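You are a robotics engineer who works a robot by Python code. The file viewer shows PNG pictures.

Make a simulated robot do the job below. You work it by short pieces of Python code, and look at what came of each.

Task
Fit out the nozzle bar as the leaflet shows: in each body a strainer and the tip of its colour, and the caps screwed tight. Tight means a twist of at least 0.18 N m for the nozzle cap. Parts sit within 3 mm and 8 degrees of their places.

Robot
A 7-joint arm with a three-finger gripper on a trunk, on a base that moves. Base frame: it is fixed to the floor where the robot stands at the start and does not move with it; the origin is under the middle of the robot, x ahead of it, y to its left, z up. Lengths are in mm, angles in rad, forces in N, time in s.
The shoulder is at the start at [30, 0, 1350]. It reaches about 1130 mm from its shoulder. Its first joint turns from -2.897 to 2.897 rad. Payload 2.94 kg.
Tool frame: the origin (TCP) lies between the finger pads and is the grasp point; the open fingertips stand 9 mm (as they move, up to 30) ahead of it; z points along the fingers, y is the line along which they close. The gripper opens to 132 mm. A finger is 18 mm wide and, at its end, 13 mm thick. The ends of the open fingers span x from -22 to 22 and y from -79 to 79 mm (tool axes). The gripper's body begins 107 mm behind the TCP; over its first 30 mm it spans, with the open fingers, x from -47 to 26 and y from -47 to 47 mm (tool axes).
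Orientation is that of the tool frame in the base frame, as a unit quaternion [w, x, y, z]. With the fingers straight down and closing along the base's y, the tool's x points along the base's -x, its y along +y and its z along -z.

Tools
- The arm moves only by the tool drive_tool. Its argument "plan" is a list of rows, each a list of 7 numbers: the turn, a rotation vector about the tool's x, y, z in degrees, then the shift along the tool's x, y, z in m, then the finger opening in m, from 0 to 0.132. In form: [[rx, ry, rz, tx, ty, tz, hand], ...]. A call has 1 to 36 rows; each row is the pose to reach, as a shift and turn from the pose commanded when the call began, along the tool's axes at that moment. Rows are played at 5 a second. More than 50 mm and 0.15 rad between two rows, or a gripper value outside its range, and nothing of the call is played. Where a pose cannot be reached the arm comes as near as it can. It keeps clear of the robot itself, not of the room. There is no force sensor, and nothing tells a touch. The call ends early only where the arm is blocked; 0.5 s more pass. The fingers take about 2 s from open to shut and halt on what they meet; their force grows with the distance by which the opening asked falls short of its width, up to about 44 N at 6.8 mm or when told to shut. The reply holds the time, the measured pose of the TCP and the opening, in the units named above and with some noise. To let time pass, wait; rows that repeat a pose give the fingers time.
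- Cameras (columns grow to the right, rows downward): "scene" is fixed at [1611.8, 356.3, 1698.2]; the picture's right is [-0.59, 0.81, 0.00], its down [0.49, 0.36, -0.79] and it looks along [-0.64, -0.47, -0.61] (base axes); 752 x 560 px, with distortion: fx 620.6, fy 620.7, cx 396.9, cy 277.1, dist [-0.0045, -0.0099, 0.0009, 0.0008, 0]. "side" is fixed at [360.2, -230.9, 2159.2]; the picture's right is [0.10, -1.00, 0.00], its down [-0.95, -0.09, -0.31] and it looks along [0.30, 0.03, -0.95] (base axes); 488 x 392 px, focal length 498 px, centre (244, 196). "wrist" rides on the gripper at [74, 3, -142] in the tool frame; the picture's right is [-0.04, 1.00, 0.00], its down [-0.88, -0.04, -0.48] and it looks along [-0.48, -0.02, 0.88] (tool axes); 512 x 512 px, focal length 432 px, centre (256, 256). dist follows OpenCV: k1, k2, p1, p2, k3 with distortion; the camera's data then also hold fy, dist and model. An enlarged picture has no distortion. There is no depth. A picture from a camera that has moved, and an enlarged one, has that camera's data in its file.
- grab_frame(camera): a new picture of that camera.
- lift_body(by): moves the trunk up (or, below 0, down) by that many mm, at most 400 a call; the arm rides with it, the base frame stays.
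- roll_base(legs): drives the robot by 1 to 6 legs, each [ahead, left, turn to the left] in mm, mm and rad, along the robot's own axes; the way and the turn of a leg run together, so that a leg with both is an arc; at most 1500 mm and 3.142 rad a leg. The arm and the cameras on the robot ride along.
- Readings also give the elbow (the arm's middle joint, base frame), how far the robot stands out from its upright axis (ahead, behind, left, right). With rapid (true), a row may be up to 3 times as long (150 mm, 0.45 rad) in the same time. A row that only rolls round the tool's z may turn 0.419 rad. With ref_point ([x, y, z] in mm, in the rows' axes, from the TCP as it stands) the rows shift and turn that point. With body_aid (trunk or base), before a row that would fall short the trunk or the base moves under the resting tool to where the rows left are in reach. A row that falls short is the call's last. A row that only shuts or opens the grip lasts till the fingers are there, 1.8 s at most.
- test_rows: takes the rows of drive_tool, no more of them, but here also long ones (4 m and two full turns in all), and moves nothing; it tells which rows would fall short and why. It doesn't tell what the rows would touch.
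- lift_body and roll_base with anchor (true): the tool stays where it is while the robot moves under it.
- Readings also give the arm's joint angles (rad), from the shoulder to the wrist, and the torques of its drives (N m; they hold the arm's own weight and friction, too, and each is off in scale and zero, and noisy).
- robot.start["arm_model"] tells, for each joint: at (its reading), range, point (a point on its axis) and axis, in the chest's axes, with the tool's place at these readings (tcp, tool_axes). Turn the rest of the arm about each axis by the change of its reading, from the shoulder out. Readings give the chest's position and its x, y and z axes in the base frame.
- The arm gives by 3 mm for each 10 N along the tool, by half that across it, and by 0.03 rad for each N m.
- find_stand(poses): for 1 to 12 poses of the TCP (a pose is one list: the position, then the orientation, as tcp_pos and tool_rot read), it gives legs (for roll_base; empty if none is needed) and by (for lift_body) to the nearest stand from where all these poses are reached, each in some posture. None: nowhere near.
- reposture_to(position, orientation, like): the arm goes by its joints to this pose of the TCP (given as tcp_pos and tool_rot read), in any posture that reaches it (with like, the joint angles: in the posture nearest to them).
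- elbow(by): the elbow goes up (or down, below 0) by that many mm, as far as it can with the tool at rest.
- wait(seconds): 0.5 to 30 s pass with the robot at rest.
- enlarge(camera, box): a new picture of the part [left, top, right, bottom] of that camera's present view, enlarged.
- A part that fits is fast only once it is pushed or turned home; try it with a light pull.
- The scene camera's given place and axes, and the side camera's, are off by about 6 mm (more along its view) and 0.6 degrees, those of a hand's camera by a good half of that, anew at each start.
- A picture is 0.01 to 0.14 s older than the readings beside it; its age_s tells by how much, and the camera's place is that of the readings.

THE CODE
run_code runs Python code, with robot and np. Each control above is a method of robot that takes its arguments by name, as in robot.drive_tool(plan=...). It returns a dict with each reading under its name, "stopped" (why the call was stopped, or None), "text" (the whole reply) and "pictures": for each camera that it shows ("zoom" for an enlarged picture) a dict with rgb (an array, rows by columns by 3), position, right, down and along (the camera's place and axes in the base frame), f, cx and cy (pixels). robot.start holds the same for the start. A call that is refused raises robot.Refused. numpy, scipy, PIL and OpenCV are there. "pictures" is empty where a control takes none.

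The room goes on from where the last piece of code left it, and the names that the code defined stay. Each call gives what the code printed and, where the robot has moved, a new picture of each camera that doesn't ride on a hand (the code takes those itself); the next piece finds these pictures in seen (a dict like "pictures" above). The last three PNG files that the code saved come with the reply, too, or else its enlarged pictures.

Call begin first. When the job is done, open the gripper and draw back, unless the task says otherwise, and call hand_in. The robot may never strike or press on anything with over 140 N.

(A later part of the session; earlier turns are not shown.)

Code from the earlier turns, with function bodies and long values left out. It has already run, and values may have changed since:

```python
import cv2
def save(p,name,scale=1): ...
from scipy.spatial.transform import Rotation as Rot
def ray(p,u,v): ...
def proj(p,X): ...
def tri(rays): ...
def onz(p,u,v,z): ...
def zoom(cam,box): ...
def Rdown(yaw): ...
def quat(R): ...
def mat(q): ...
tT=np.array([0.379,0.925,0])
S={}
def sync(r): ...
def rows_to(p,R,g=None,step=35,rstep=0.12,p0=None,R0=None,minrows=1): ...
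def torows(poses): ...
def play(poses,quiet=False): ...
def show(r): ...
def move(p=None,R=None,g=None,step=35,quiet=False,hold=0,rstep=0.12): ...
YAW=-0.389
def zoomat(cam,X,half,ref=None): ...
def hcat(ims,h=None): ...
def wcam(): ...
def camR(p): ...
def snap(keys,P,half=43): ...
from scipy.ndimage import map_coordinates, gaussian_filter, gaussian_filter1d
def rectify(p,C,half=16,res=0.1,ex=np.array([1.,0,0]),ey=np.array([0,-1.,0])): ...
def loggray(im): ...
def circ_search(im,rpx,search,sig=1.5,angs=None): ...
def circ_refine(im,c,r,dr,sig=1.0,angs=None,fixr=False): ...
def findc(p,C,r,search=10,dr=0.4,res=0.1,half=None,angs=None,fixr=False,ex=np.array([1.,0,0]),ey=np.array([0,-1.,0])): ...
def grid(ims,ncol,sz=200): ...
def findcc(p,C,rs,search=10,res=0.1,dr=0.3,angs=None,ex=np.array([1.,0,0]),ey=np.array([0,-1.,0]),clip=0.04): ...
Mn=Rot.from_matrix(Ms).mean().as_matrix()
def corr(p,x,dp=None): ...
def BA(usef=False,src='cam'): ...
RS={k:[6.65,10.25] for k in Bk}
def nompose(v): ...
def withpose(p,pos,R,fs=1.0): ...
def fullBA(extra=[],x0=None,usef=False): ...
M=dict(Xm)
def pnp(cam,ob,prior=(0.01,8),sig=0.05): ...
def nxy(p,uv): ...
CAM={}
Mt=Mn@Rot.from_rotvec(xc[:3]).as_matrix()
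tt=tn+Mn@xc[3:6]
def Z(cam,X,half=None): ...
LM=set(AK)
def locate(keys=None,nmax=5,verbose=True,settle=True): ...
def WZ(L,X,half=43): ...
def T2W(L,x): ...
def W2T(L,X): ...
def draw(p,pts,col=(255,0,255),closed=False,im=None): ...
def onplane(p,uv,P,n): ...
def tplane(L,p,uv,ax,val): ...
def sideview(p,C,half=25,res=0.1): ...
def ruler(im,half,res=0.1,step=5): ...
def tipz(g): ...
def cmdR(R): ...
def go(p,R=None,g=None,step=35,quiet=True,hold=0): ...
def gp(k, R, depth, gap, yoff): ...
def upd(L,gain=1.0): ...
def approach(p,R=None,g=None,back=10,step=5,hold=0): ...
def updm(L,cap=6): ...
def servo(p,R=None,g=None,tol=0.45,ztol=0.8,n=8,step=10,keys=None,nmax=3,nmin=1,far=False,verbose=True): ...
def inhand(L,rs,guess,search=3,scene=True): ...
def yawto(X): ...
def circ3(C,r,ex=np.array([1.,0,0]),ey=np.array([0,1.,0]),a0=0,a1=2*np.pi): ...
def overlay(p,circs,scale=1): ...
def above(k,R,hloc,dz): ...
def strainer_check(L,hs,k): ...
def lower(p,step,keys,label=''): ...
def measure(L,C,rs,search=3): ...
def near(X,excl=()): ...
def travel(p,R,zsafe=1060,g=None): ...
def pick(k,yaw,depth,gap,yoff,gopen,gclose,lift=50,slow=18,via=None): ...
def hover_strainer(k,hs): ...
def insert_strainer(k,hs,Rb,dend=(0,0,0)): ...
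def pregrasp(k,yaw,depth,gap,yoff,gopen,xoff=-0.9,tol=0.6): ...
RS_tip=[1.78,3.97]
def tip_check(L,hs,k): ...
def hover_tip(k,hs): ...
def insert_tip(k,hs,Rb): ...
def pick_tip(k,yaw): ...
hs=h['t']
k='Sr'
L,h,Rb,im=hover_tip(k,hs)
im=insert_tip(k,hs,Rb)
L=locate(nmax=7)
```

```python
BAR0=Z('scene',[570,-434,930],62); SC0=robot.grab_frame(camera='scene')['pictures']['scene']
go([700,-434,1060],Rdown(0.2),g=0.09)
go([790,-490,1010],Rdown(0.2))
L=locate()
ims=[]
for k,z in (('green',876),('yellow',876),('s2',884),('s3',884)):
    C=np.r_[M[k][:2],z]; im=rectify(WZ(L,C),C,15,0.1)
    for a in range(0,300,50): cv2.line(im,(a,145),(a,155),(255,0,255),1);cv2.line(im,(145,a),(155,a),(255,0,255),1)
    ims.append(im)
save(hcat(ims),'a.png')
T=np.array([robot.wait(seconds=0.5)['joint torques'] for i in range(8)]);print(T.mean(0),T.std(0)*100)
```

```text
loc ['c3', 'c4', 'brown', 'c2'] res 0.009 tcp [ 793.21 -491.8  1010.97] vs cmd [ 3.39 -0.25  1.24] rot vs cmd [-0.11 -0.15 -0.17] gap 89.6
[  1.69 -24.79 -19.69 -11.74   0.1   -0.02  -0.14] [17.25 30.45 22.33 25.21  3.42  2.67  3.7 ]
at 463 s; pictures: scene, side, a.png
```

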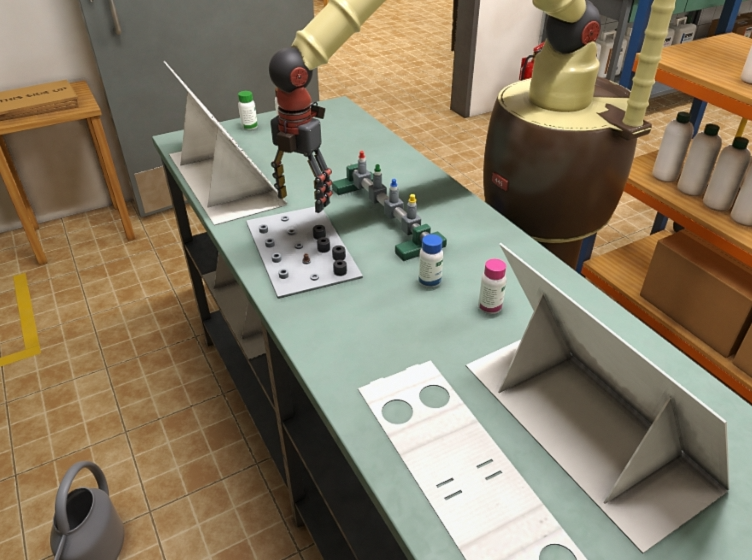

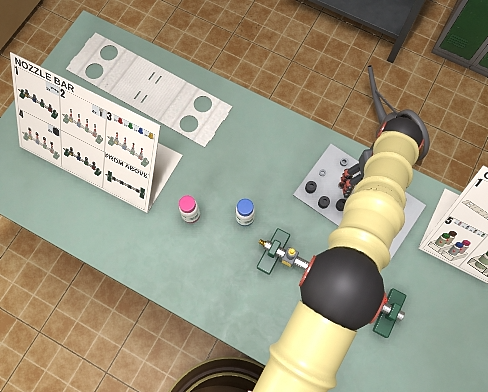

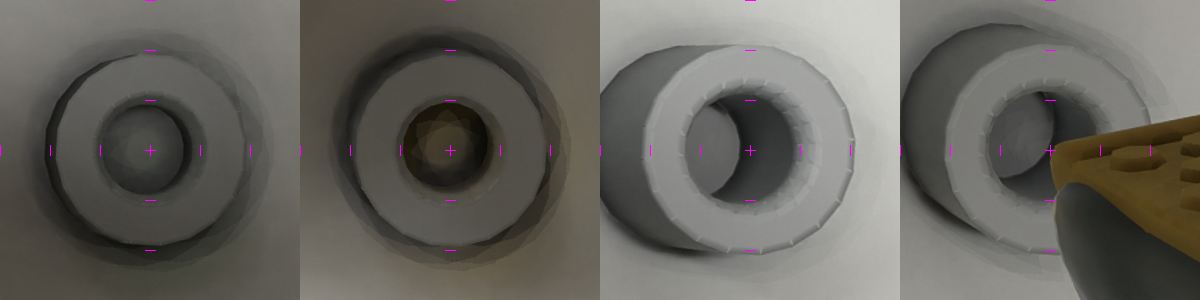

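```python
k='c1'
L,g1=pregrasp(k,yawto(M[k]),17,29.2,0.1,0.042,xoff=-0.6)
save(hcat([WZ(L,T2W(L,[0,0,15]),90),Z('scene',M[k],32)]),'b.png');print(W2T(L,M[k]))
```

```text
servo 2 ['c1', 'brown'] err [-0.37 -0.79 -0.85] rot [ 0.18 -0.03 -0.39] off [-0.86  3.12  1.68] gap 42.3
 servo 5 ['c1', 'c2', 'brown'] err [ 0.29 -0.38 -0.53] rot [ 0.17 -0.02 -0.38] off [0.41 1.18 1.13] gap 42.3
[-0.62  0.57  7.73]
at 477 s; pictures: scene, side, b.png
```

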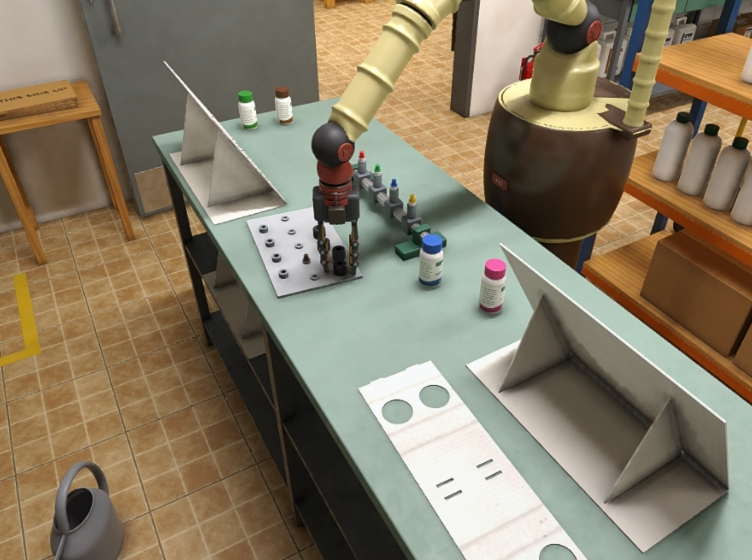

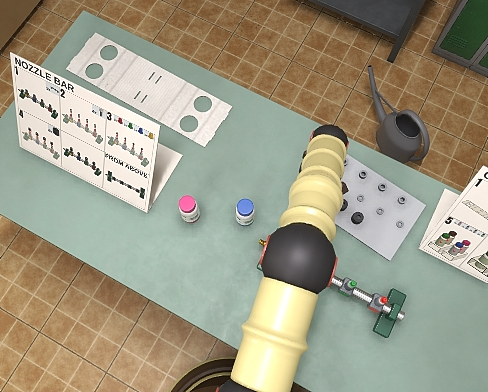

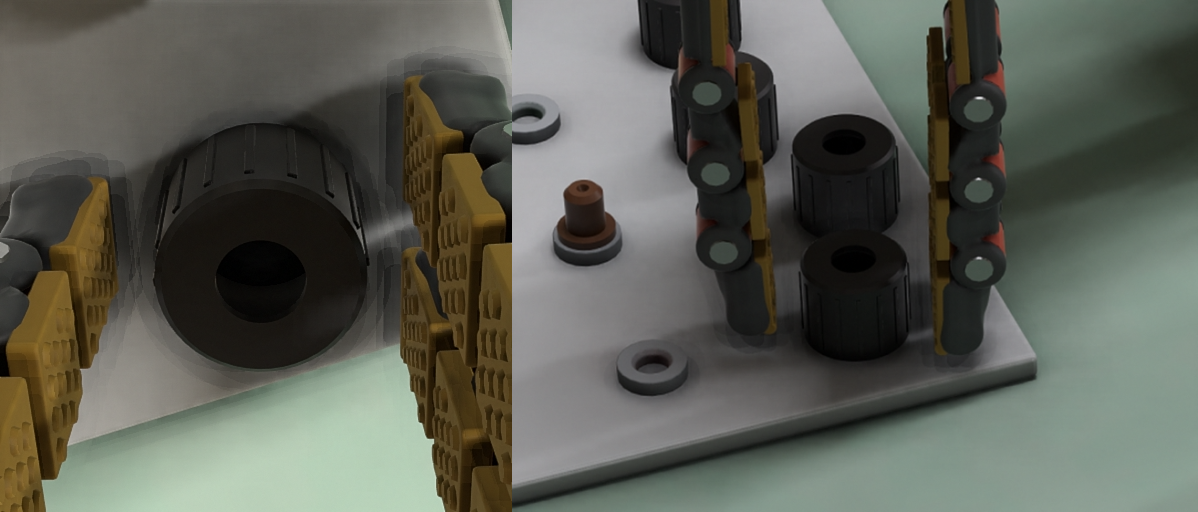

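```python
RS_cap=RS['c1']
LM.discard(k); guess=W2T(L,M[k])
move(g=0.0255,hold=3)
go(g1+[0,0,10],step=4); go(g1+[0,0,45],step=12)
L=locate(nmax=4)
h=inhand(L,RS_cap,guess); hs=h['t']
def cap_check(L,hs,c):
    ex,ey=L['R'][:,0],L['R'][:,1]; B=M['B'+c]
    cs=[(circ3(T2W(L,hs),6.3,ex,ey),(255,0,255)),(circ3(T2W(L,hs+[0,0,23.3]),14.6,ex,ey),(255,0,255)),(circ3(B,10.25),(0,255,255)),(circ3(M['T'+c],3.97),(255,255,0))]
    a=overlay(WZ(L,T2W(L,hs+[0,0,12]),70),cs);b=overlay(Z('scene',T2W(L,hs+[0,0,22]),24),cs)
    print(' cap top vs body',T2W(L,hs)-B,'mouth vs body',T2W(L,hs+[0,0,24])-B)
    gm=lambda im:(255*(im/255.)**0.65).astype(np.uint8)
    return hcat([gm(a),gm(b[:,130:-130])],560)
def hover_cap(c,hs):
    k='B'+c; Rb=Rdown(yawto(M[k])); keys=near(M[k],['T'+c])
    travel(above(k,Rb,hs,24.5+24+25),Rb,zsafe=1060)
    L=servo(above(k,Rb,hs,24.5+24+12),Rb,far=True,n=2,nmin=2,nmax=4,step=20,keys=keys)
    S['n']=1
    L=servo(above(k,Rb,hs,24.5+24+2),Rb,keys=keys,nmin=3,nmax=4,tol=0.8,ztol=1.2)
    h=inhand(L,RS_cap,hs)
    return L,h,Rb,cap_check(L,hs,c)
c='r'
L,h,Rb,im=hover_cap(c,hs);save(im,'a.png')
```

```text
t 478.7 tcp [ 818.4 -368.4  901.8] err [ 0.66  0.99 -1.22] rot err [-0.21 -0.08 -0.61] gap 27.9 q [-0.16  0.81  0.47  1.06 -0.01  0.78 -0.95]
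loc ['c2', 'brown'] res 0.005 tcp [ 818.22 -368.94  949.26] vs cmd [0.53 0.39 1.15] rot vs cmd [-0.27 -0.1  -0.38] gap 27.9
 inhand wrist-only [-0.78  0.21  7.73] s 0.982 q 0.98 | both [-0.45  0.24  7.04] gap [0.01, 0.01] q 0.62 s 0.975
 servo 2 ['c3', 'c2', 'brown'] err [-0.06  1.33  0.96] rot [-0.06 -0.28  0.11] off [ 1.21 -1.38 -1.49] gap 27.9
 servo 4 ['c3', 'c2', 'brown'] err [-0.67  0.35  0.64] rot [-0.05 -0.29  0.08] off [ 0.54  0.58 -0.42] gap 27.9
 inhand wrist-only [-0.46  0.25  7.04] s 0.977 q 0.91 | both [-0.5   0.15  7.13] gap [0.09, 0.09] q 0.42 s 0.963
 cap top vs body [-0.63  0.34 51.14] mouth vs body [-0.51  0.32 27.14]
at 494 s; pictures: scene, side, a.png
```

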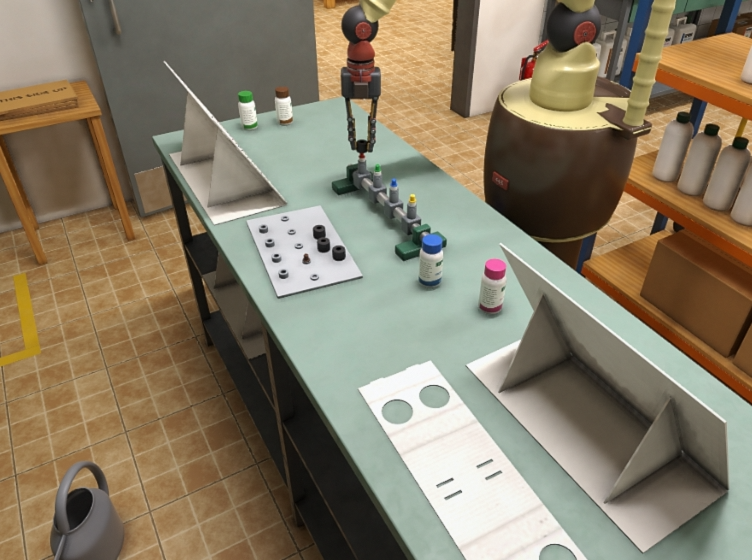

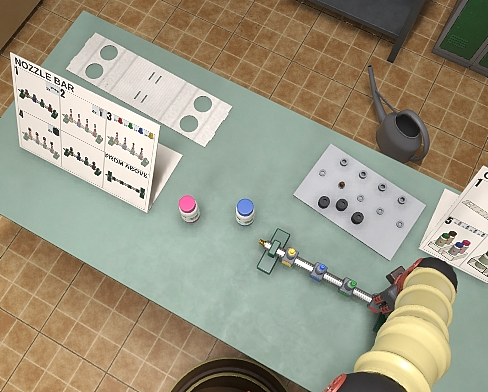

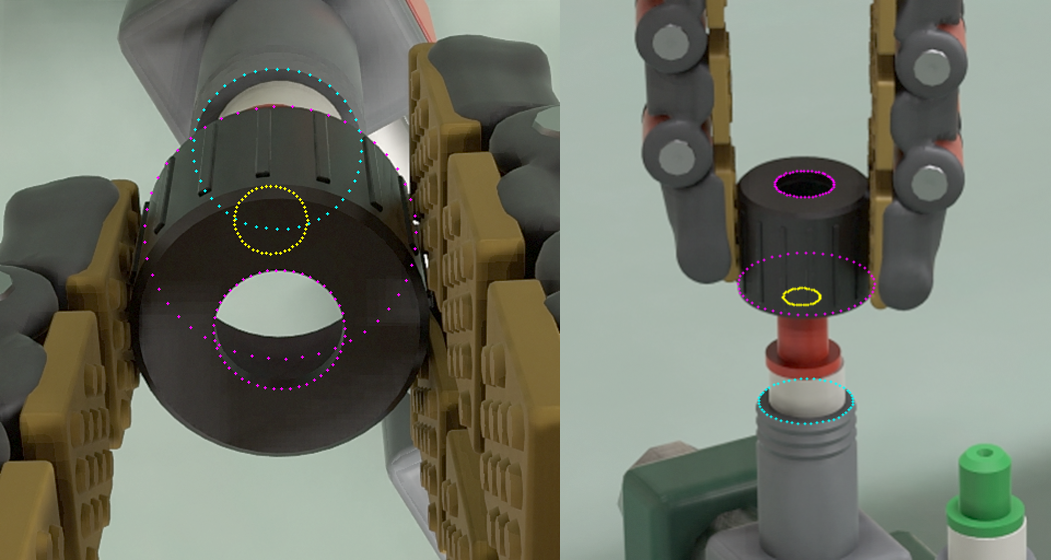

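```python
RS_cap=[6.18,13.55]
for q in ('c1','c2','c3','c4'): RS[q]=RS_cap
def tq(n=3): return np.mean([robot.wait(seconds=0.5)['joint torques'] for i in range(n)],0)
k='B'+c; keys=near(M[k],['T'+c]); sh=0.4*(M['T'+c]-M[k])*[1,1,0]
ims=[]
for dz,st in ((40,4),(33,3),(27,2),(23,1.5)):
    p=above(k,Rb,hs,dz)+sh*(dz>25)
    go(p,step=st); L=locate(keys,nmax=3,verbose=False); e=L['p']-p
    h=inhand(L,RS_cap,hs); print(dz,L['used'],'err',e,'cap top',h['X']-M[k],'tq',tq(),'gap',L['r']['finger_gap'])
    if abs(e[2])>1.8 or np.linalg.norm(h['w']-hs)>0.5: break
    S['off']=S['off']+0.4*e
save(cap_check(L,hs,c),'a.png')
```

```text
inhand wrist-only [-0.46  0.24  7.04] s 0.996 q 0.90 | both [-0.44  0.18  7.  ] gap [0.06, 0.06] q 0.56 s 0.983
40 ['c3', 'c2', 'brown'] err [-0.1   1.57  1.96] cap top [-0.18  1.16 42.01] tq [  1.73 -16.64 -16.31  -9.11   0.05  -0.05  -0.17] gap 27.9
 cap top vs body [-0.22  1.21 41.96] mouth vs body [-0.09  1.21 17.96]
at 497 s; pictures: scene, side, a.png
```

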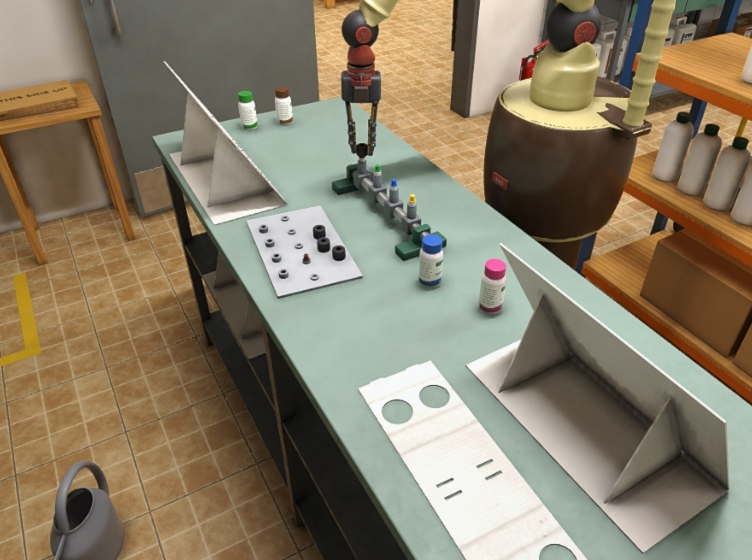

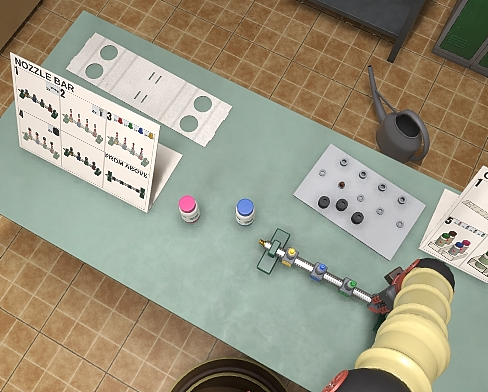

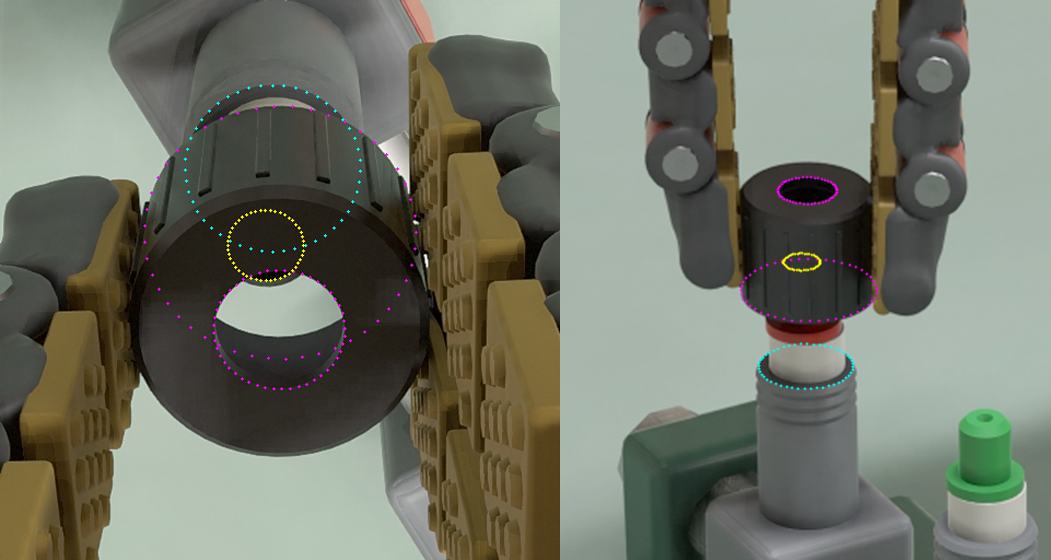

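```python
S['n']=0
L=servo(above(k,Rb,hs,38)+sh,keys=keys,nmin=4,nmax=3,tol=0.7,ztol=1.0)
T0=tq(4);print(T0)
for dz,st in ((33,2.5),(28,2),(25,1.5),(22,1.5)):
    p=above(k,Rb,hs,dz)+sh*(dz>25)
    go(p,step=st); L=locate(keys,nmax=3,verbose=False); e=L['p']-p
    h=inhand(L,RS_cap,hs,scene=False); dT=tq()-T0; print(dz,L['used'],'err',e,'cap top',T2W(L,h['w'])-M[k],'dtq',dT,'gap',L['r']['finger_gap'])
    if abs(e[2])>2 or np.linalg.norm(h['w']-hs)>0.5 or dT[1]>2: break
    S['off']=S['off']+0.4*e
save(cap_check(L,hs,c),'a.png')
```

```text
servo 8 ['c3', 'c2', 'brown'] err [ 0.42 -0.65  0.27] rot [-0.02 -0.3   0.1 ] off [0.71 0.77 0.03] gap 27.9
[  1.77 -16.86 -16.19  -8.87   0.09  -0.05  -0.14]
 inhand wrist-only [-0.46  0.24  7.04] s 0.995 q 0.93
33 ['c3', 'c2', 'brown'] err [ 0.72  0.48 -0.  ] cap top [ 0.61  0.13 33.  ] dtq [ 0.24 -0.03  0.11 -0.23  0.03 -0.01  0.04] gap 27.9
 inhand wrist-only [-0.46  0.25  7.04] s 0.995 q 0.93
28 ['c3', 'c2', 'brown'] err [ 0.11  0.78 -0.12] cap top [-0.01  0.43 27.88] dtq [ 0.06 -0.4  -0.08  0.07 -0.07 -0.    0.02] gap 27.9
 inhand wrist-only [-0.46  0.25  7.04] s 0.995 q 0.90
25 ['c3', 'c2'] err [0.28 0.25 0.35] cap top [ 0.31  0.26 25.35] dtq [-0.08 -0.4  -0.17 -0.27 -0.   -0.01  0.04] gap 27.9
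 inhand wrist-only [-0.44  0.26  7.04] s 0.995 q 0.79
22 ['c3', 'c2'] err [-0.69  0.12  0.39] cap top [-0.68  0.11 22.39] dtq [ 0.13 -0.15  0.4   0.04 -0.07  0.    0.01] gap 27.9
 cap top vs body [-0.66  0.11 22.39] mouth vs body [-0.53  0.05 -1.61]
at 521 s; pictures: scene, side, a.png
```

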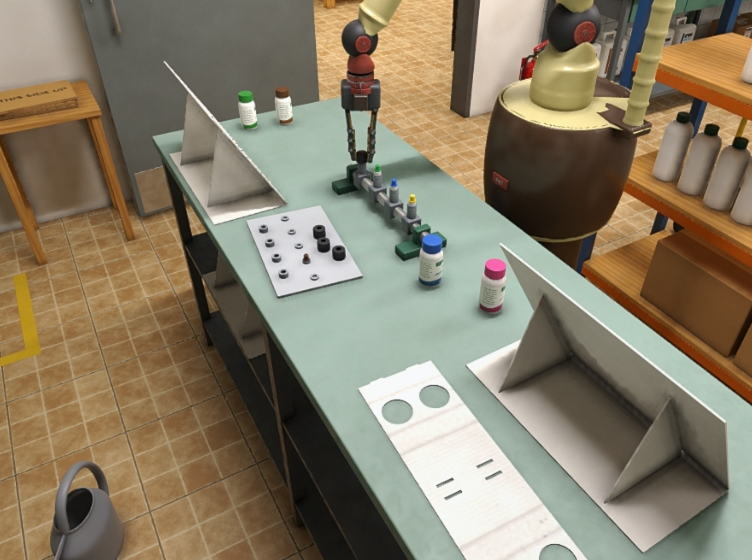

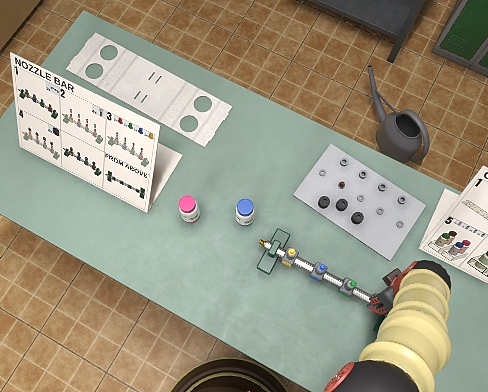

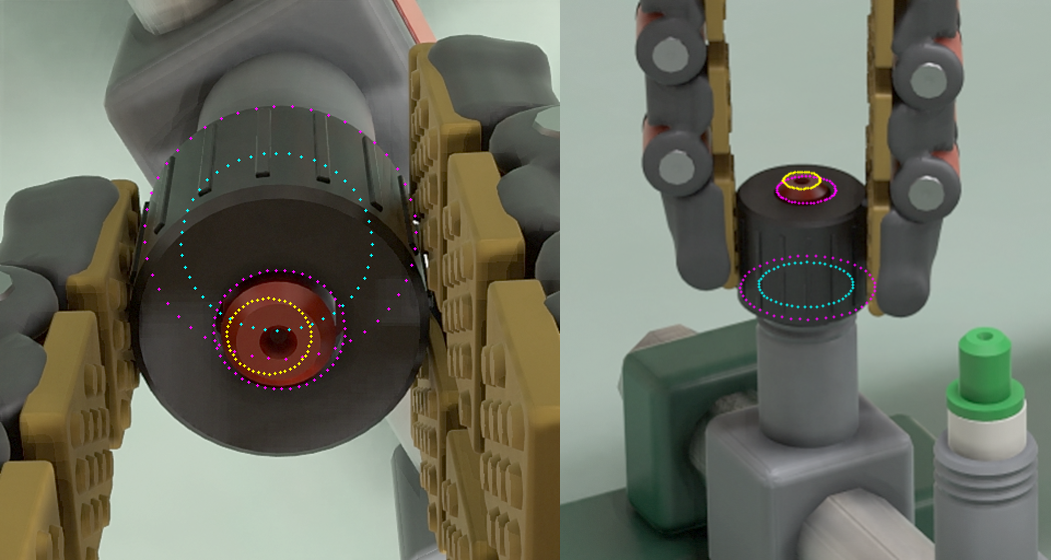

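```python
def capz(c,z0,search=3):
    B=M['B'+c]; C=B+[0,0,z0]; ps=Z('scene',C,24)
    q=dict(ps); q['rgb']=(255*(ps['rgb']/255.)**0.6).astype(np.uint8)
    g=findcc(q,C,RS_cap,search=search,dr=0.5,clip=0.02)
    o,d=ray(ps,*g['uv']); t=((B-o)[:2]@d[:2])/(d[:2]@d[:2]); X=o+t*d
    lat=np.cross(d[:2]/np.linalg.norm(d[:2]),(X-B)[:2]) if False else float(np.linalg.norm((X-B)[:2]))
    return X[2]-B[2],lat,g
for dz in (20.5,19,17.5,16,14.5):
    p=above(k,Rb,hs,dz)
    go(p,step=0.8); L=locate(keys,nmax=3,verbose=False); e=L['p']-p
    h=inhand(L,RS_cap,hs,scene=False); dT=tq()-T0; z,lat,g=capz(c,dz+e[2])
    print(dz,L['used'],'err',e,'capz %.2f lat %.2f q %.2f'%(z,lat,g['q']),'dtq',dT,'gap',L['r']['finger_gap'])
    if z-dz>1.6 or np.linalg.norm(h['w']-hs)>0.5 or dT[1]>1.8: break
save(hcat([cap_check(L,hs,c),g['vis']],500),'a.png')
```

```text
inhand wrist-only [-0.45  0.26  7.04] s 0.995 q 0.82
20.5 ['c3', 'c2'] err [-0.46 -0.25 -0.62] capz 20.16 lat 0.14 q 0.42 dtq [ 1.27 -0.55 -0.33 -0.36 -0.54 -0.18  0.01] gap 27.9
 inhand wrist-only [-0.68  0.25  7.04] s 1.009 q 0.44
19 ['c3', 'c2'] err [-0.55 -0.24  0.51] capz 19.68 lat 0.02 q 0.33 dtq [ 0.82 -0.26  0.35  0.29 -0.54  0.04  0.01] gap 27.9
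 inhand wrist-only [-0.73  0.17  7.04] s 1.005 q 0.46
17.5 ['c3', 'c2'] err [-0.91  0.25  1.3 ] capz 18.60 lat 0.15 q 0.40 dtq [ 2.94  0.39  0.63  1.04 -1.16  0.03  0.05] gap 27.9
 inhand wrist-only [-0.73  0.17  7.04] s 1.005 q 0.48
16 ['c3'] err [-0.9   0.39  2.7 ] capz 18.55 lat 0.14 q 0.36 dtq [ 1.55  0.92  1.1   0.56 -0.5  -0.16  0.01] gap 27.9
 cap top vs body [-0.86  0.41 18.7 ] mouth vs body [-0.7   0.44 -5.3 ]
at 532 s; pictures: scene, side, a.png
```

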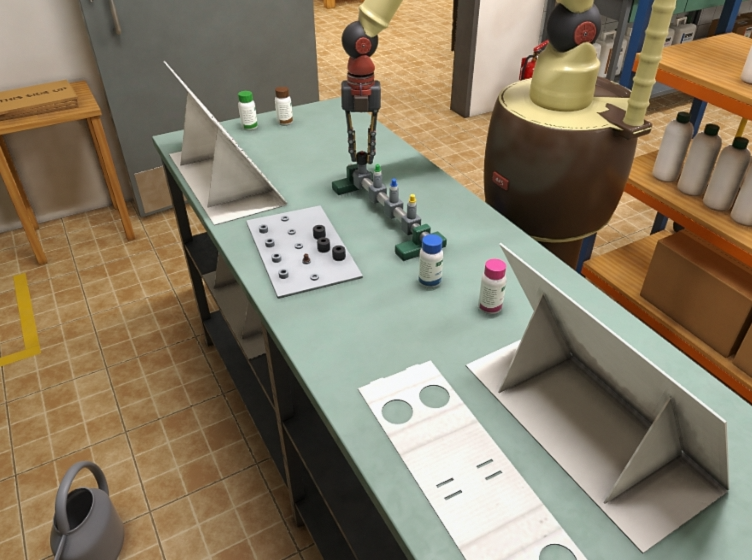

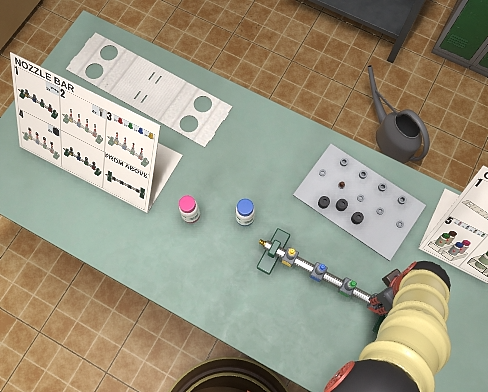

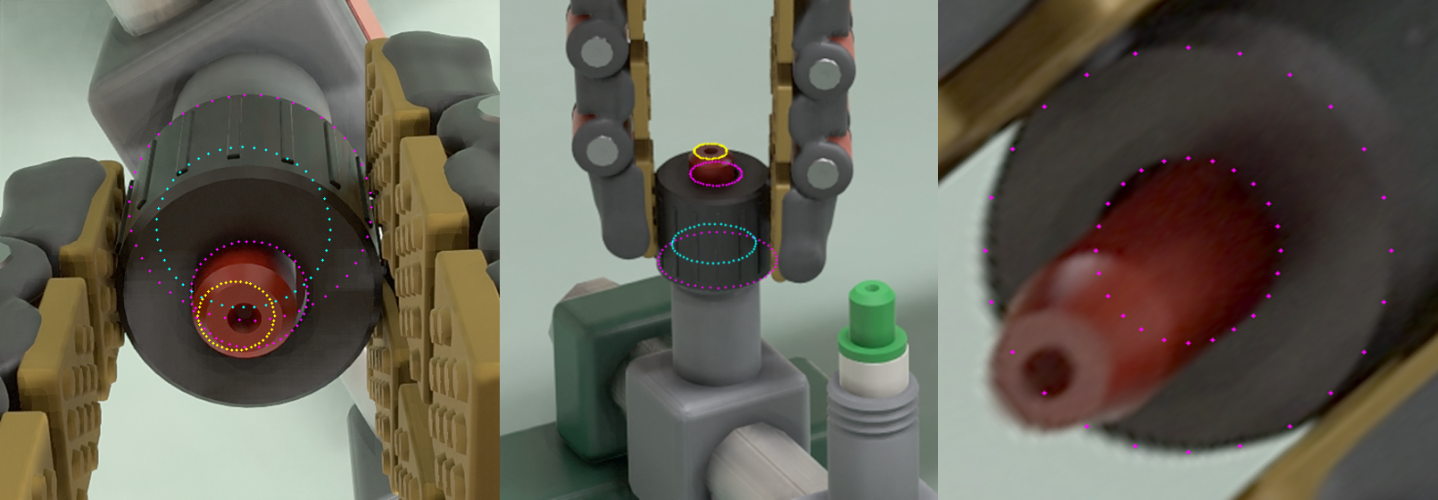

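```python
def ribpic(L=None):
    p=zoom('wrist',[176,150,336,310]); return (255*(p['rgb']/255.)**0.6).astype(np.uint8)
def cappose(c,yaw,z): 
    R=Rdown(yaw); return M['B'+c]+[0,0,z]-R@hs-S['off'],R
def turn(c,deg,dz,rowdeg=7.5):
    n=int(np.ceil(abs(deg)/rowdeg)); ps=[]
    for i in range(1,n+1):
        p,R=cappose(c,S['yaw']-np.radians(deg)*i/n,S['cz']+dz*i/n); ps.append((p,R,S['g']))
    r=play(ps,True); S['yaw']-=np.radians(deg); S['cz']+=dz; S['Rd']=ps[-1][1]; S['pd']=ps[-1][0]+S['off']; return r
def yawlag():
    w=wcam(); Rt=camR(w)@Mn.T
    return np.degrees(Rot.from_matrix(Rt@S['R'].T).as_rotvec()[2])
S['yaw']=yawto(M['B'+c]); S['cz']=16.5; S['off']=S['off']-0.4*tT
tot=0; ims=[ribpic()]
for i in range(7):
    r=turn(c,30,-0.2); tot+=30; dT=tq(3)-T0
    z,lat,g=capz(c,S['cz']+2)
    print(tot,'J7',r['joint angles'][6],'capz %.2f lat %.2f q %.2f'%(z,lat,g['q']),'tcp z',round(r['tcp_pos'][2]-hs[2]-M['B'+c][2],1),'dtq',dT,'lag %.2f'%yawlag(),'gap',r['finger_gap']); ims.append(ribpic())
    if dT[6]>0.2 or abs(dT[0])>5: break
save(grid(ims,4,330),'a.png')
```

```text
30 J7 -0.867 capz 18.39 lat 0.18 q 0.23 tcp z 18.7 dtq [ 1.51  0.9   1.2   0.94 -0.39 -0.2   0.05] lag -0.08 gap 27.9
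60 J7 -0.332 capz 19.40 lat 2.62 q 0.35 tcp z 17.3 dtq [-0.44  1.5   1.65  0.52  0.14 -0.61  0.08] lag -0.26 gap 27.9
90 J7 0.19 capz 17.38 lat 1.52 q 0.15 tcp z 17.0 dtq [ 0.04  0.61  0.84  0.07  0.08 -0.45  0.03] lag -0.27 gap 27.9
120 J7 0.714 capz 18.60 lat 0.81 q 0.25 tcp z 16.8 dtq [-0.39  0.66  1.57  1.23  0.2   0.05 -0.01] lag -0.07 gap 27.9
150 J7 1.241 capz 17.59 lat 0.11 q 0.38 tcp z 16.1 dtq [-1.52  0.29  0.42 -0.07  0.6  -0.86  0.06] lag -0.25 gap 27.9
180 J7 1.766 capz 17.12 lat 0.18 q 0.36 tcp z 15.7 dtq [-1.72  0.24  0.69 -0.11  0.64 -0.79  0.08] lag -0.15 gap 27.9
210 J7 2.281 capz 16.95 lat 0.10 q 0.35 tcp z 17.3 dtq [-0.36  0.72  0.87  0.46  0.2  -0.55  0.02] lag -0.13 gap 27.9
at 550 s; pictures: scene, side, a.png
```

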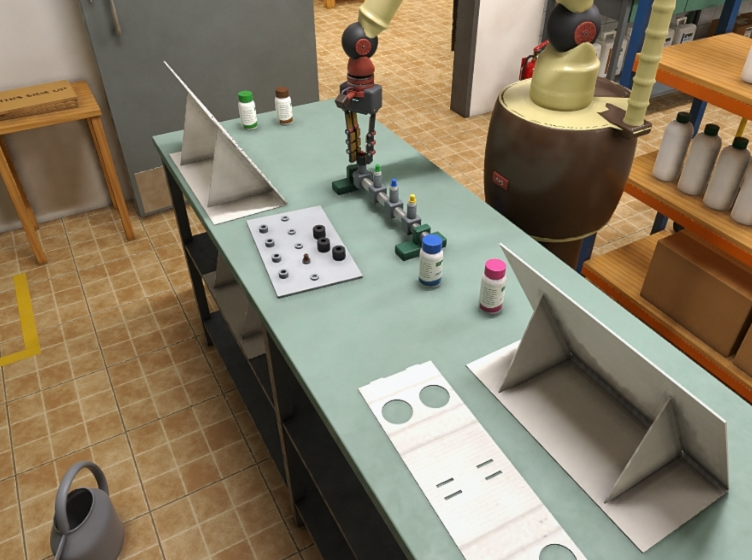

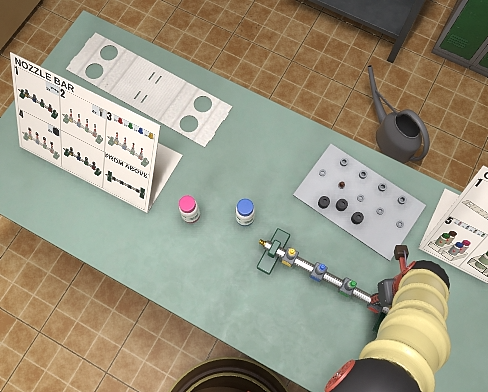

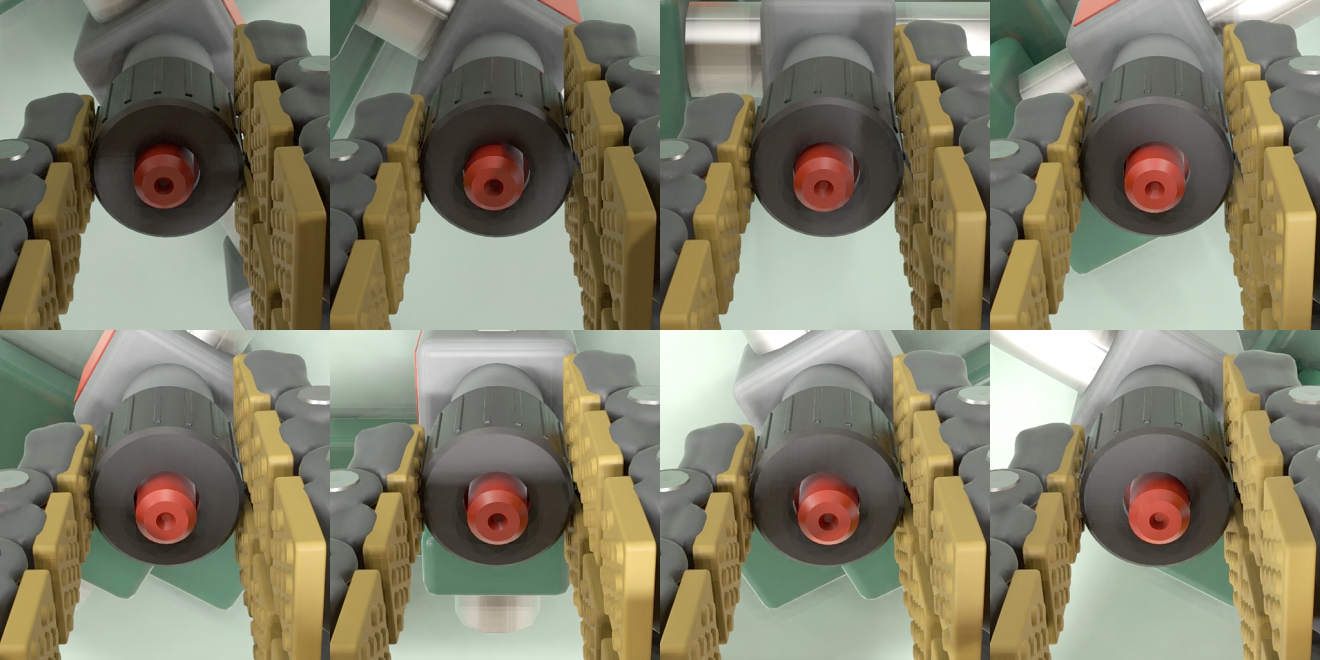

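```python
ims=[]
for i in range(2):
    r=turn(c,15,-0.12); tot+=15; dT=tq(4)-T0
    z,lat,g=capz(c,S['cz']+2)
    print(tot,'J7',r['joint angles'][6],'capz %.2f lat %.2f q %.2f'%(z,lat,g['q']),'dtq',dT,'lag %.2f'%yawlag(),'gap',r['finger_gap']); ims.append(ribpic())
    if dT[6]>0.2: break
save(grid(ims,2,330),'a.png')
```

```text
225 J7 2.543 capz 17.03 lat 0.04 q 0.27 dtq [-0.88 -0.13  0.36  0.23  0.14 -0.29  0.01] lag -0.16 gap 27.9
240 J7 2.803 capz 16.64 lat 0.28 q 0.26 dtq [-0.93  0.47  0.96  0.37  0.15 -0.51 -0.05] lag -0.02 gap 27.9
at 556 s; pictures: scene, side, a.png
```

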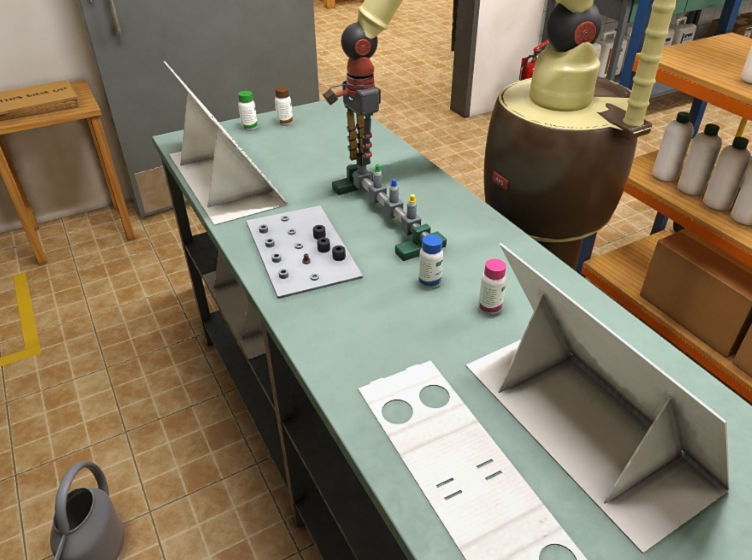

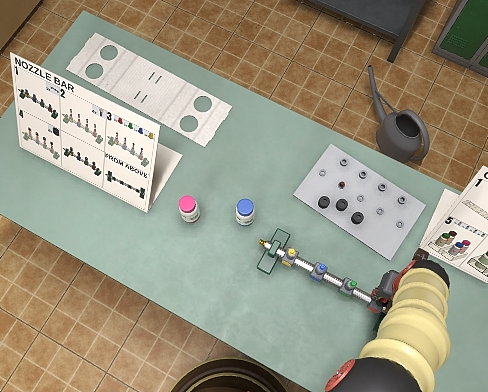

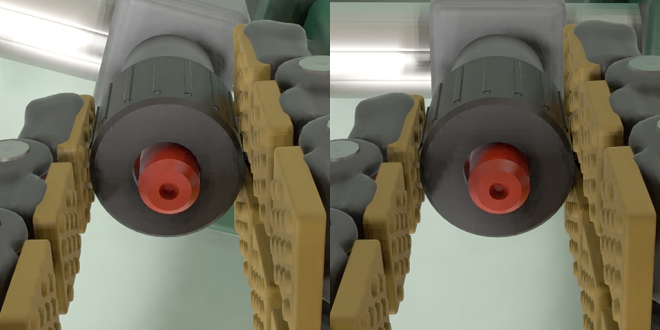

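```python
def regrip(c,z,back,gclose=0.0255):
    global hs
    B=M['B'+c]
    turn(c,0.01,z-0.3-S['cz'])
    move(g=0.042,hold=2,quiet=True)
    hs=np.array([-0.6,0.15,7.3])
    turn(c,-back,z-S['cz'],rowdeg=8)
    n='C'+c; M[n]=B+[0,0,z]; RS[n]=[13.55]; LM.add(n); LM.discard('T'+c)
    R=Rdown(S['yaw']); S['n']=1
    L=servo(M[n]-R@hs,R,keys=near(B),nmin=3,nmax=3,tol=0.6,ztol=1.0)
    T=tq(6)
    move(g=gclose,hold=3,quiet=True)
    return L,T
L,T0=regrip(c,16.7,270); print(T0)
z,lat,g=capz(c,16.7); print(z,lat,tq(3)-T0,S['r']['finger_gap'])
save(hcat([ribpic(),Z('scene',M['Br']+[0,0,15],30)]),'a.png')
```

```text
servo 4 ['Tg', 'c2'] err [ 0.26 -0.21 -0.54] rot [ 0.2   0.13 -0.26] off [ 0.77  1.37 -0.01] gap 41.7
[  1.98 -17.25 -16.22  -8.52   0.02  -0.06  -0.1 ]
16.67074503699689 0.390680094668825 [-0.34 -0.41 -1.1  -1.    0.16 -0.47  0.03] 28.1
at 577 s; pictures: scene, side, a.png
```

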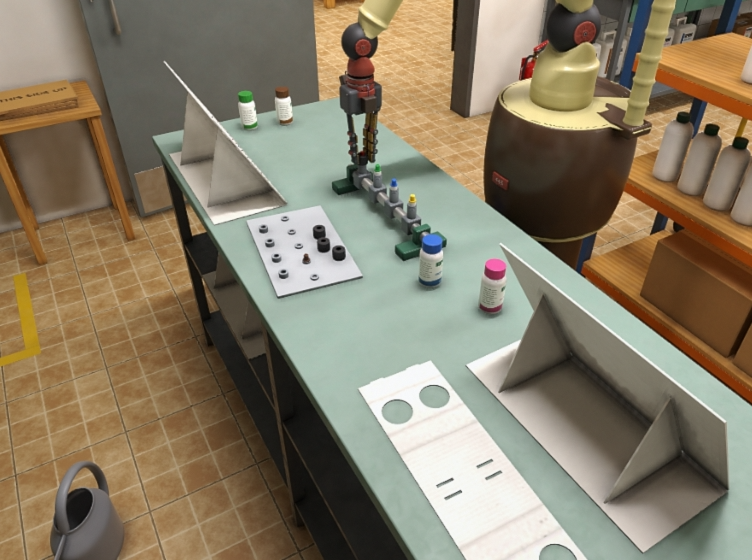

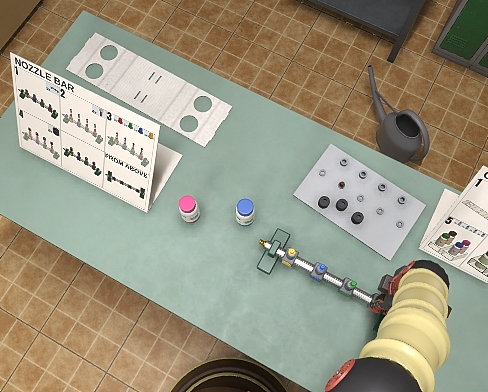

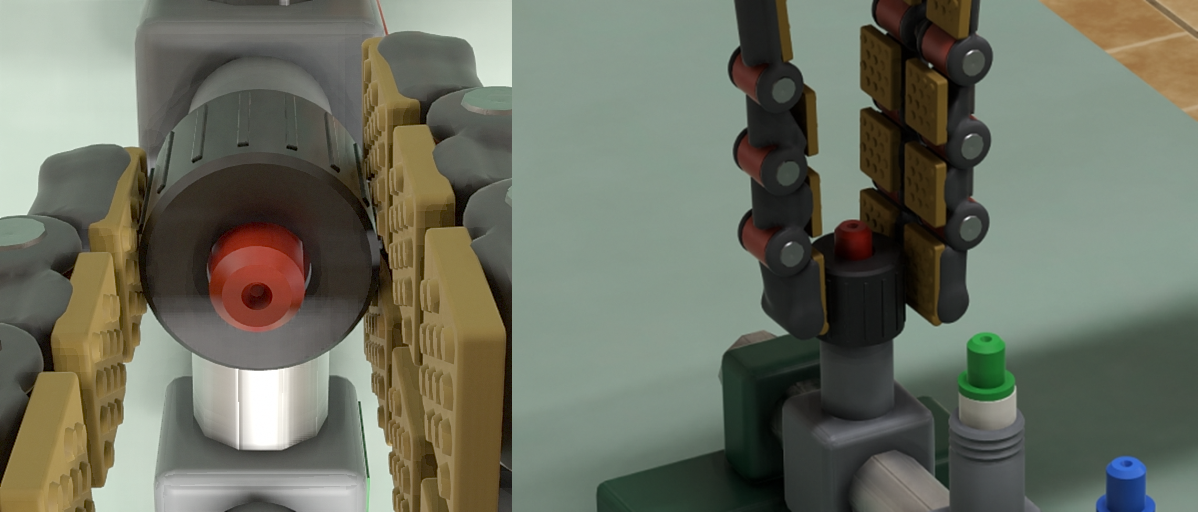

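```python
def ribprof(hs_=None):
    hh=hs if hs_ is None else hs_
    p=withpose(zoom('wrist',[200,160,300,260]),tt,Mt)
    a=np.radians(np.arange(-55,55.01,0.25)); d=np.arange(5,17,0.25)
    X=np.stack(np.broadcast_arrays(hh[0]+14.7*np.cos(a)[None],hh[1]+14.7*np.sin(a)[None],hh[2]+d[:,None]),-1)
    uv=proj(p,X)-0.5
    im=cv2.remap(p['rgb'],uv[...,0].astype(np.float32),uv[...,1].astype(np.float32),cv2.INTER_LINEAR)
    g=np.log(im.astype(float).mean(-1)+8).mean(0); g=np.abs(gaussian_filter1d(g,1.5,order=1)); g=gaussian_filter1d(g,4)
    ph=np.angle(np.sum((g-g.mean())*np.hanning(len(g))*np.exp(1j*16*a)))/16
    return np.degrees(ph),(255*(im/255.)**0.5).astype(np.uint8)
BARP={'y':np.array([635,-285,900.]),'r':np.array([545,-585,895.])}
def barpics(): return {q:cv2.cvtColor(Z('scene',X,20)['rgb'],cv2.COLOR_RGB2GRAY).astype(np.float32) for q,X in BARP.items()}
def barshift():
    b=barpics(); out=[]
    for q in b:
        win=cv2.createHanningWindow(b[q].shape[::-1],cv2.CV_32F); (dx,dy),_=cv2.phaseCorrelate(BR0[q].copy(),b[q].copy(),win)
        out+=[dx*40/561*np.linalg.norm(BARP[q]-CAM['scene'][0])/620,dy*40/561*np.linalg.norm(BARP[q]-CAM['scene'][0])/620]
    return np.array(out)
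BR0=barpics()
def step(deg,n=4):
    global tot
    r=turn(c,deg,-deg*3/360,rowdeg=3); tot+=deg; dT=tq(n)-T0; ph,im=ribprof()
    print(round(tot,1),'J7',r['joint angles'][6],'TQ %.3f'%dT[6],'dtq',dT[:6],'lag %.2f'%yawlag(),'rib %.1f'%ph,'bar',barshift(),'gap',r['finger_gap']); strips.append(im)
    return dT[6],ph
ph0,im=ribprof(); strips=[im]; print(ph0)
turn(c,0.01,-0.8)
for i in range(14):
    t_,ph=step(10,3)
    if t_>0.15 or abs((ph-ph0+11.25)%22.5-11.25)>2.5: break
save(np.vstack(strips),'a.png',1.5)
```

```text
-4.298906190106798
250 J7 -1.735 TQ -0.043 dtq [-0.79  0.25  0.83  0.95  0.28  0.84] lag -0.06 rib -4.9 bar [-0.  0. -0.  0.] gap 28.1
260 J7 -1.566 TQ -0.050 dtq [ 1.24 -0.41 -0.34  0.31 -0.44  0.17] lag -0.04 rib -5.2 bar [-0.   -0.    0.01 -0.  ] gap 28.1
270 J7 -1.396 TQ 0.037 dtq [ 1.12 -1.43 -0.67  0.06 -0.59  0.38] lag -0.33 rib -5.2 bar [-0.   -0.    0.01 -0.  ] gap 28.1
280 J7 -1.225 TQ -0.047 dtq [ 1.57 -0.02 -0.28 -0.32 -0.43  0.36] lag 0.13 rib -5.4 bar [ 0.   -0.    0.01 -0.  ] gap 28.1
290 J7 -1.045 TQ 0.040 dtq [-1.02  0.31  0.14 -0.39  0.23 -0.23] lag -0.15 rib -5.5 bar [ 0.   -0.    0.01 -0.  ] gap 28.1
300 J7 -0.864 TQ 0.007 dtq [-0.75 -0.63 -1.   -0.71  0.17 -0.28] lag 0.02 rib -6.2 bar [-0. -0.  0. -0.] gap 28.1
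310 J7 -0.689 TQ -0.040 dtq [-0.62 -0.31  0.5   1.19  0.39  0.78] lag -0.33 rib -6.0 bar [-0.   -0.    0.01 -0.01] gap 28.1
320 J7 -0.515 TQ 0.030 dtq [-1.01 -0.07  0.98  1.25  0.17  0.77] lag -0.01 rib -6.0 bar [ 0.   -0.    0.01 -0.01] gap 28.1
330 J7 -0.34 TQ 0.037 dtq [-2.75  0.47  1.31  1.2   0.93  0.41] lag 0.05 rib -5.3 bar [-0.    0.    0.01 -0.  ] gap 28.1
340 J7 -0.162 TQ -0.063 dtq [-0.56  0.81  0.83  0.12  0.32 -0.02] lag 0.14 rib -5.2 bar [ 0.   -0.    0.02 -0.  ] gap 28.1
350 J7 0.016 TQ -0.030 dtq [-0.65 -0.06 -0.61 -1.02  0.29 -0.  ] lag -0.00 rib -5.1 bar [ 0.    0.    0.02 -0.  ] gap 28.1
360 J7 0.183 TQ 0.023 dtq [-1.1  -0.13 -0.92 -1.02  0.08 -0.19] lag -0.03 rib -5.0 bar [0.   0.   0.01 0.  ] gap 28.1
370 J7 0.361 TQ -0.033 dtq [-0.88 -1.11 -0.95 -1.07  0.31 -0.4 ] lag 0.05 rib -4.8 bar [0.   0.   0.01 0.  ] gap 28.1
380 J7 0.543 TQ -0.017 dtq [-0.86 -0.1   0.37  1.01  0.34  0.72] lag -0.28 rib -4.9 bar [ 0.    0.01  0.01 -0.  ] gap 28.1
at 614 s; pictures: scene, side, a.png
```

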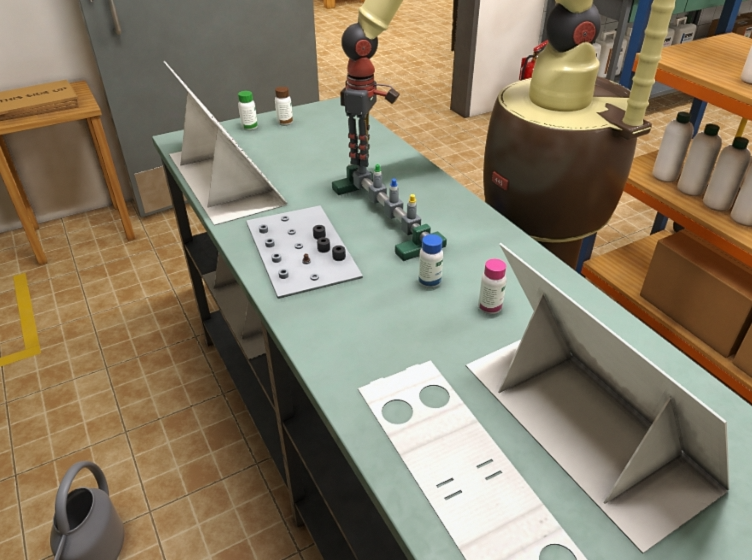

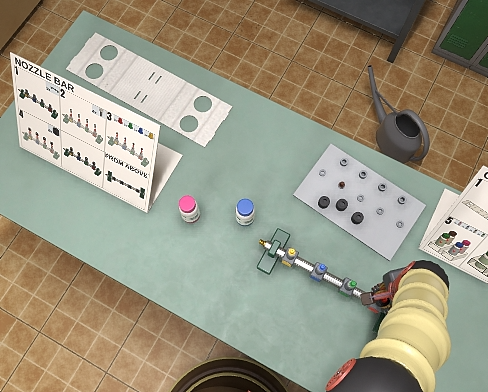

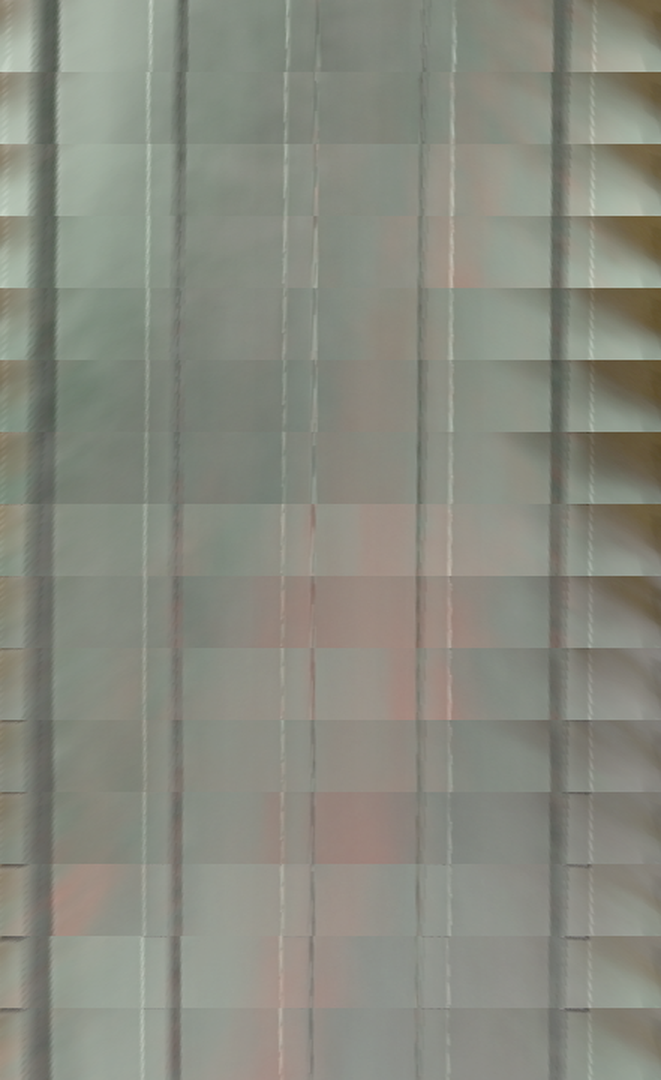

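```python
strips=strips[-1:]
for i in range(13):
    t_,ph=step(10,3)
    if t_>0.15 or abs((ph-ph0+11.25)%22.5-11.25)>2.5: break
z,lat,g=capz(c,14.5);print(z,lat,g['q'])
save(hcat([np.vstack(strips),ribpic(),Z('scene',M['Br']+[0,0,15],24)],450),'a.png')
```

```text
390 J7 0.709 TQ 0.050 dtq [-0.47 -0.7  -0.58 -0.79  0.26 -0.25] lag -0.23 rib -5.0 bar [0.   0.   0.01 0.  ] gap 28.1
400 J7 0.883 TQ -0.023 dtq [-0.87  0.62  0.4  -0.39  0.4  -0.28] lag -0.02 rib -5.0 bar [0.   0.   0.01 0.  ] gap 28.1
410 J7 1.065 TQ -0.053 dtq [-2.09  0.2   0.27 -0.26  0.95 -0.54] lag -0.37 rib -5.1 bar [0.   0.01 0.01 0.  ] gap 28.1
420 J7 1.248 TQ -0.050 dtq [-2.18  0.08 -0.24 -1.33  0.76 -1.18] lag -0.41 rib -5.3 bar [0.   0.01 0.01 0.01] gap 28.1
430 J7 1.415 TQ -0.007 dtq [-2.24 -0.4  -0.1  -0.25  0.83 -0.25] lag -0.09 rib -5.5 bar [0.   0.01 0.01 0.01] gap 28.1
440 J7 1.587 TQ -0.030 dtq [-1.8  -0.14 -0.25 -0.66  0.88 -0.21] lag -0.20 rib -5.4 bar [0.   0.01 0.   0.01] gap 28.1
450 J7 1.756 TQ -0.067 dtq [-0.4  -1.01 -0.77 -0.67  0.15 -0.39] lag -0.11 rib -5.8 bar [0.   0.01 0.   0.01] gap 28.1
460 J7 1.929 TQ -0.020 dtq [-1.92 -0.78 -1.48 -2.38  0.85 -1.51] lag -0.25 rib -6.0 bar [ 0.    0.01 -0.    0.02] gap 28.1
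470 J7 2.108 TQ 0.010 dtq [-0.34 -0.51 -0.98 -1.9   0.21 -1.18] lag 0.01 rib -6.0 bar [ 0.    0.01 -0.01  0.02] gap 28.1
480 J7 2.286 TQ -0.040 dtq [-1.58 -0.38 -1.23 -2.09  0.74 -1.44] lag -0.12 rib -6.3 bar [-0.    0.01 -0.02  0.02] gap 28.1
490 J7 2.463 TQ -0.037 dtq [-2.07 -0.48 -1.04 -2.    0.7  -1.43] lag -0.17 rib -6.1 bar [ 0.    0.02 -0.03  0.03] gap 28.1
500 J7 2.62 TQ -0.020 dtq [-0.18 -0.75 -1.58 -2.2   0.14 -0.91] lag -0.31 rib -6.6 bar [ 0.    0.02 -0.03  0.03] gap 28.1
510 J7 2.805 TQ -0.040 dtq [ 0.03 -0.85 -1.68 -2.13  0.13 -1.09] lag -0.16 rib -6.1 bar [ 0.    0.02 -0.03  0.03] gap 28.1
14.524844379019555 0.5817746689080968 0.23333333333333334
at 647 s; pictures: scene, side, a.png
```

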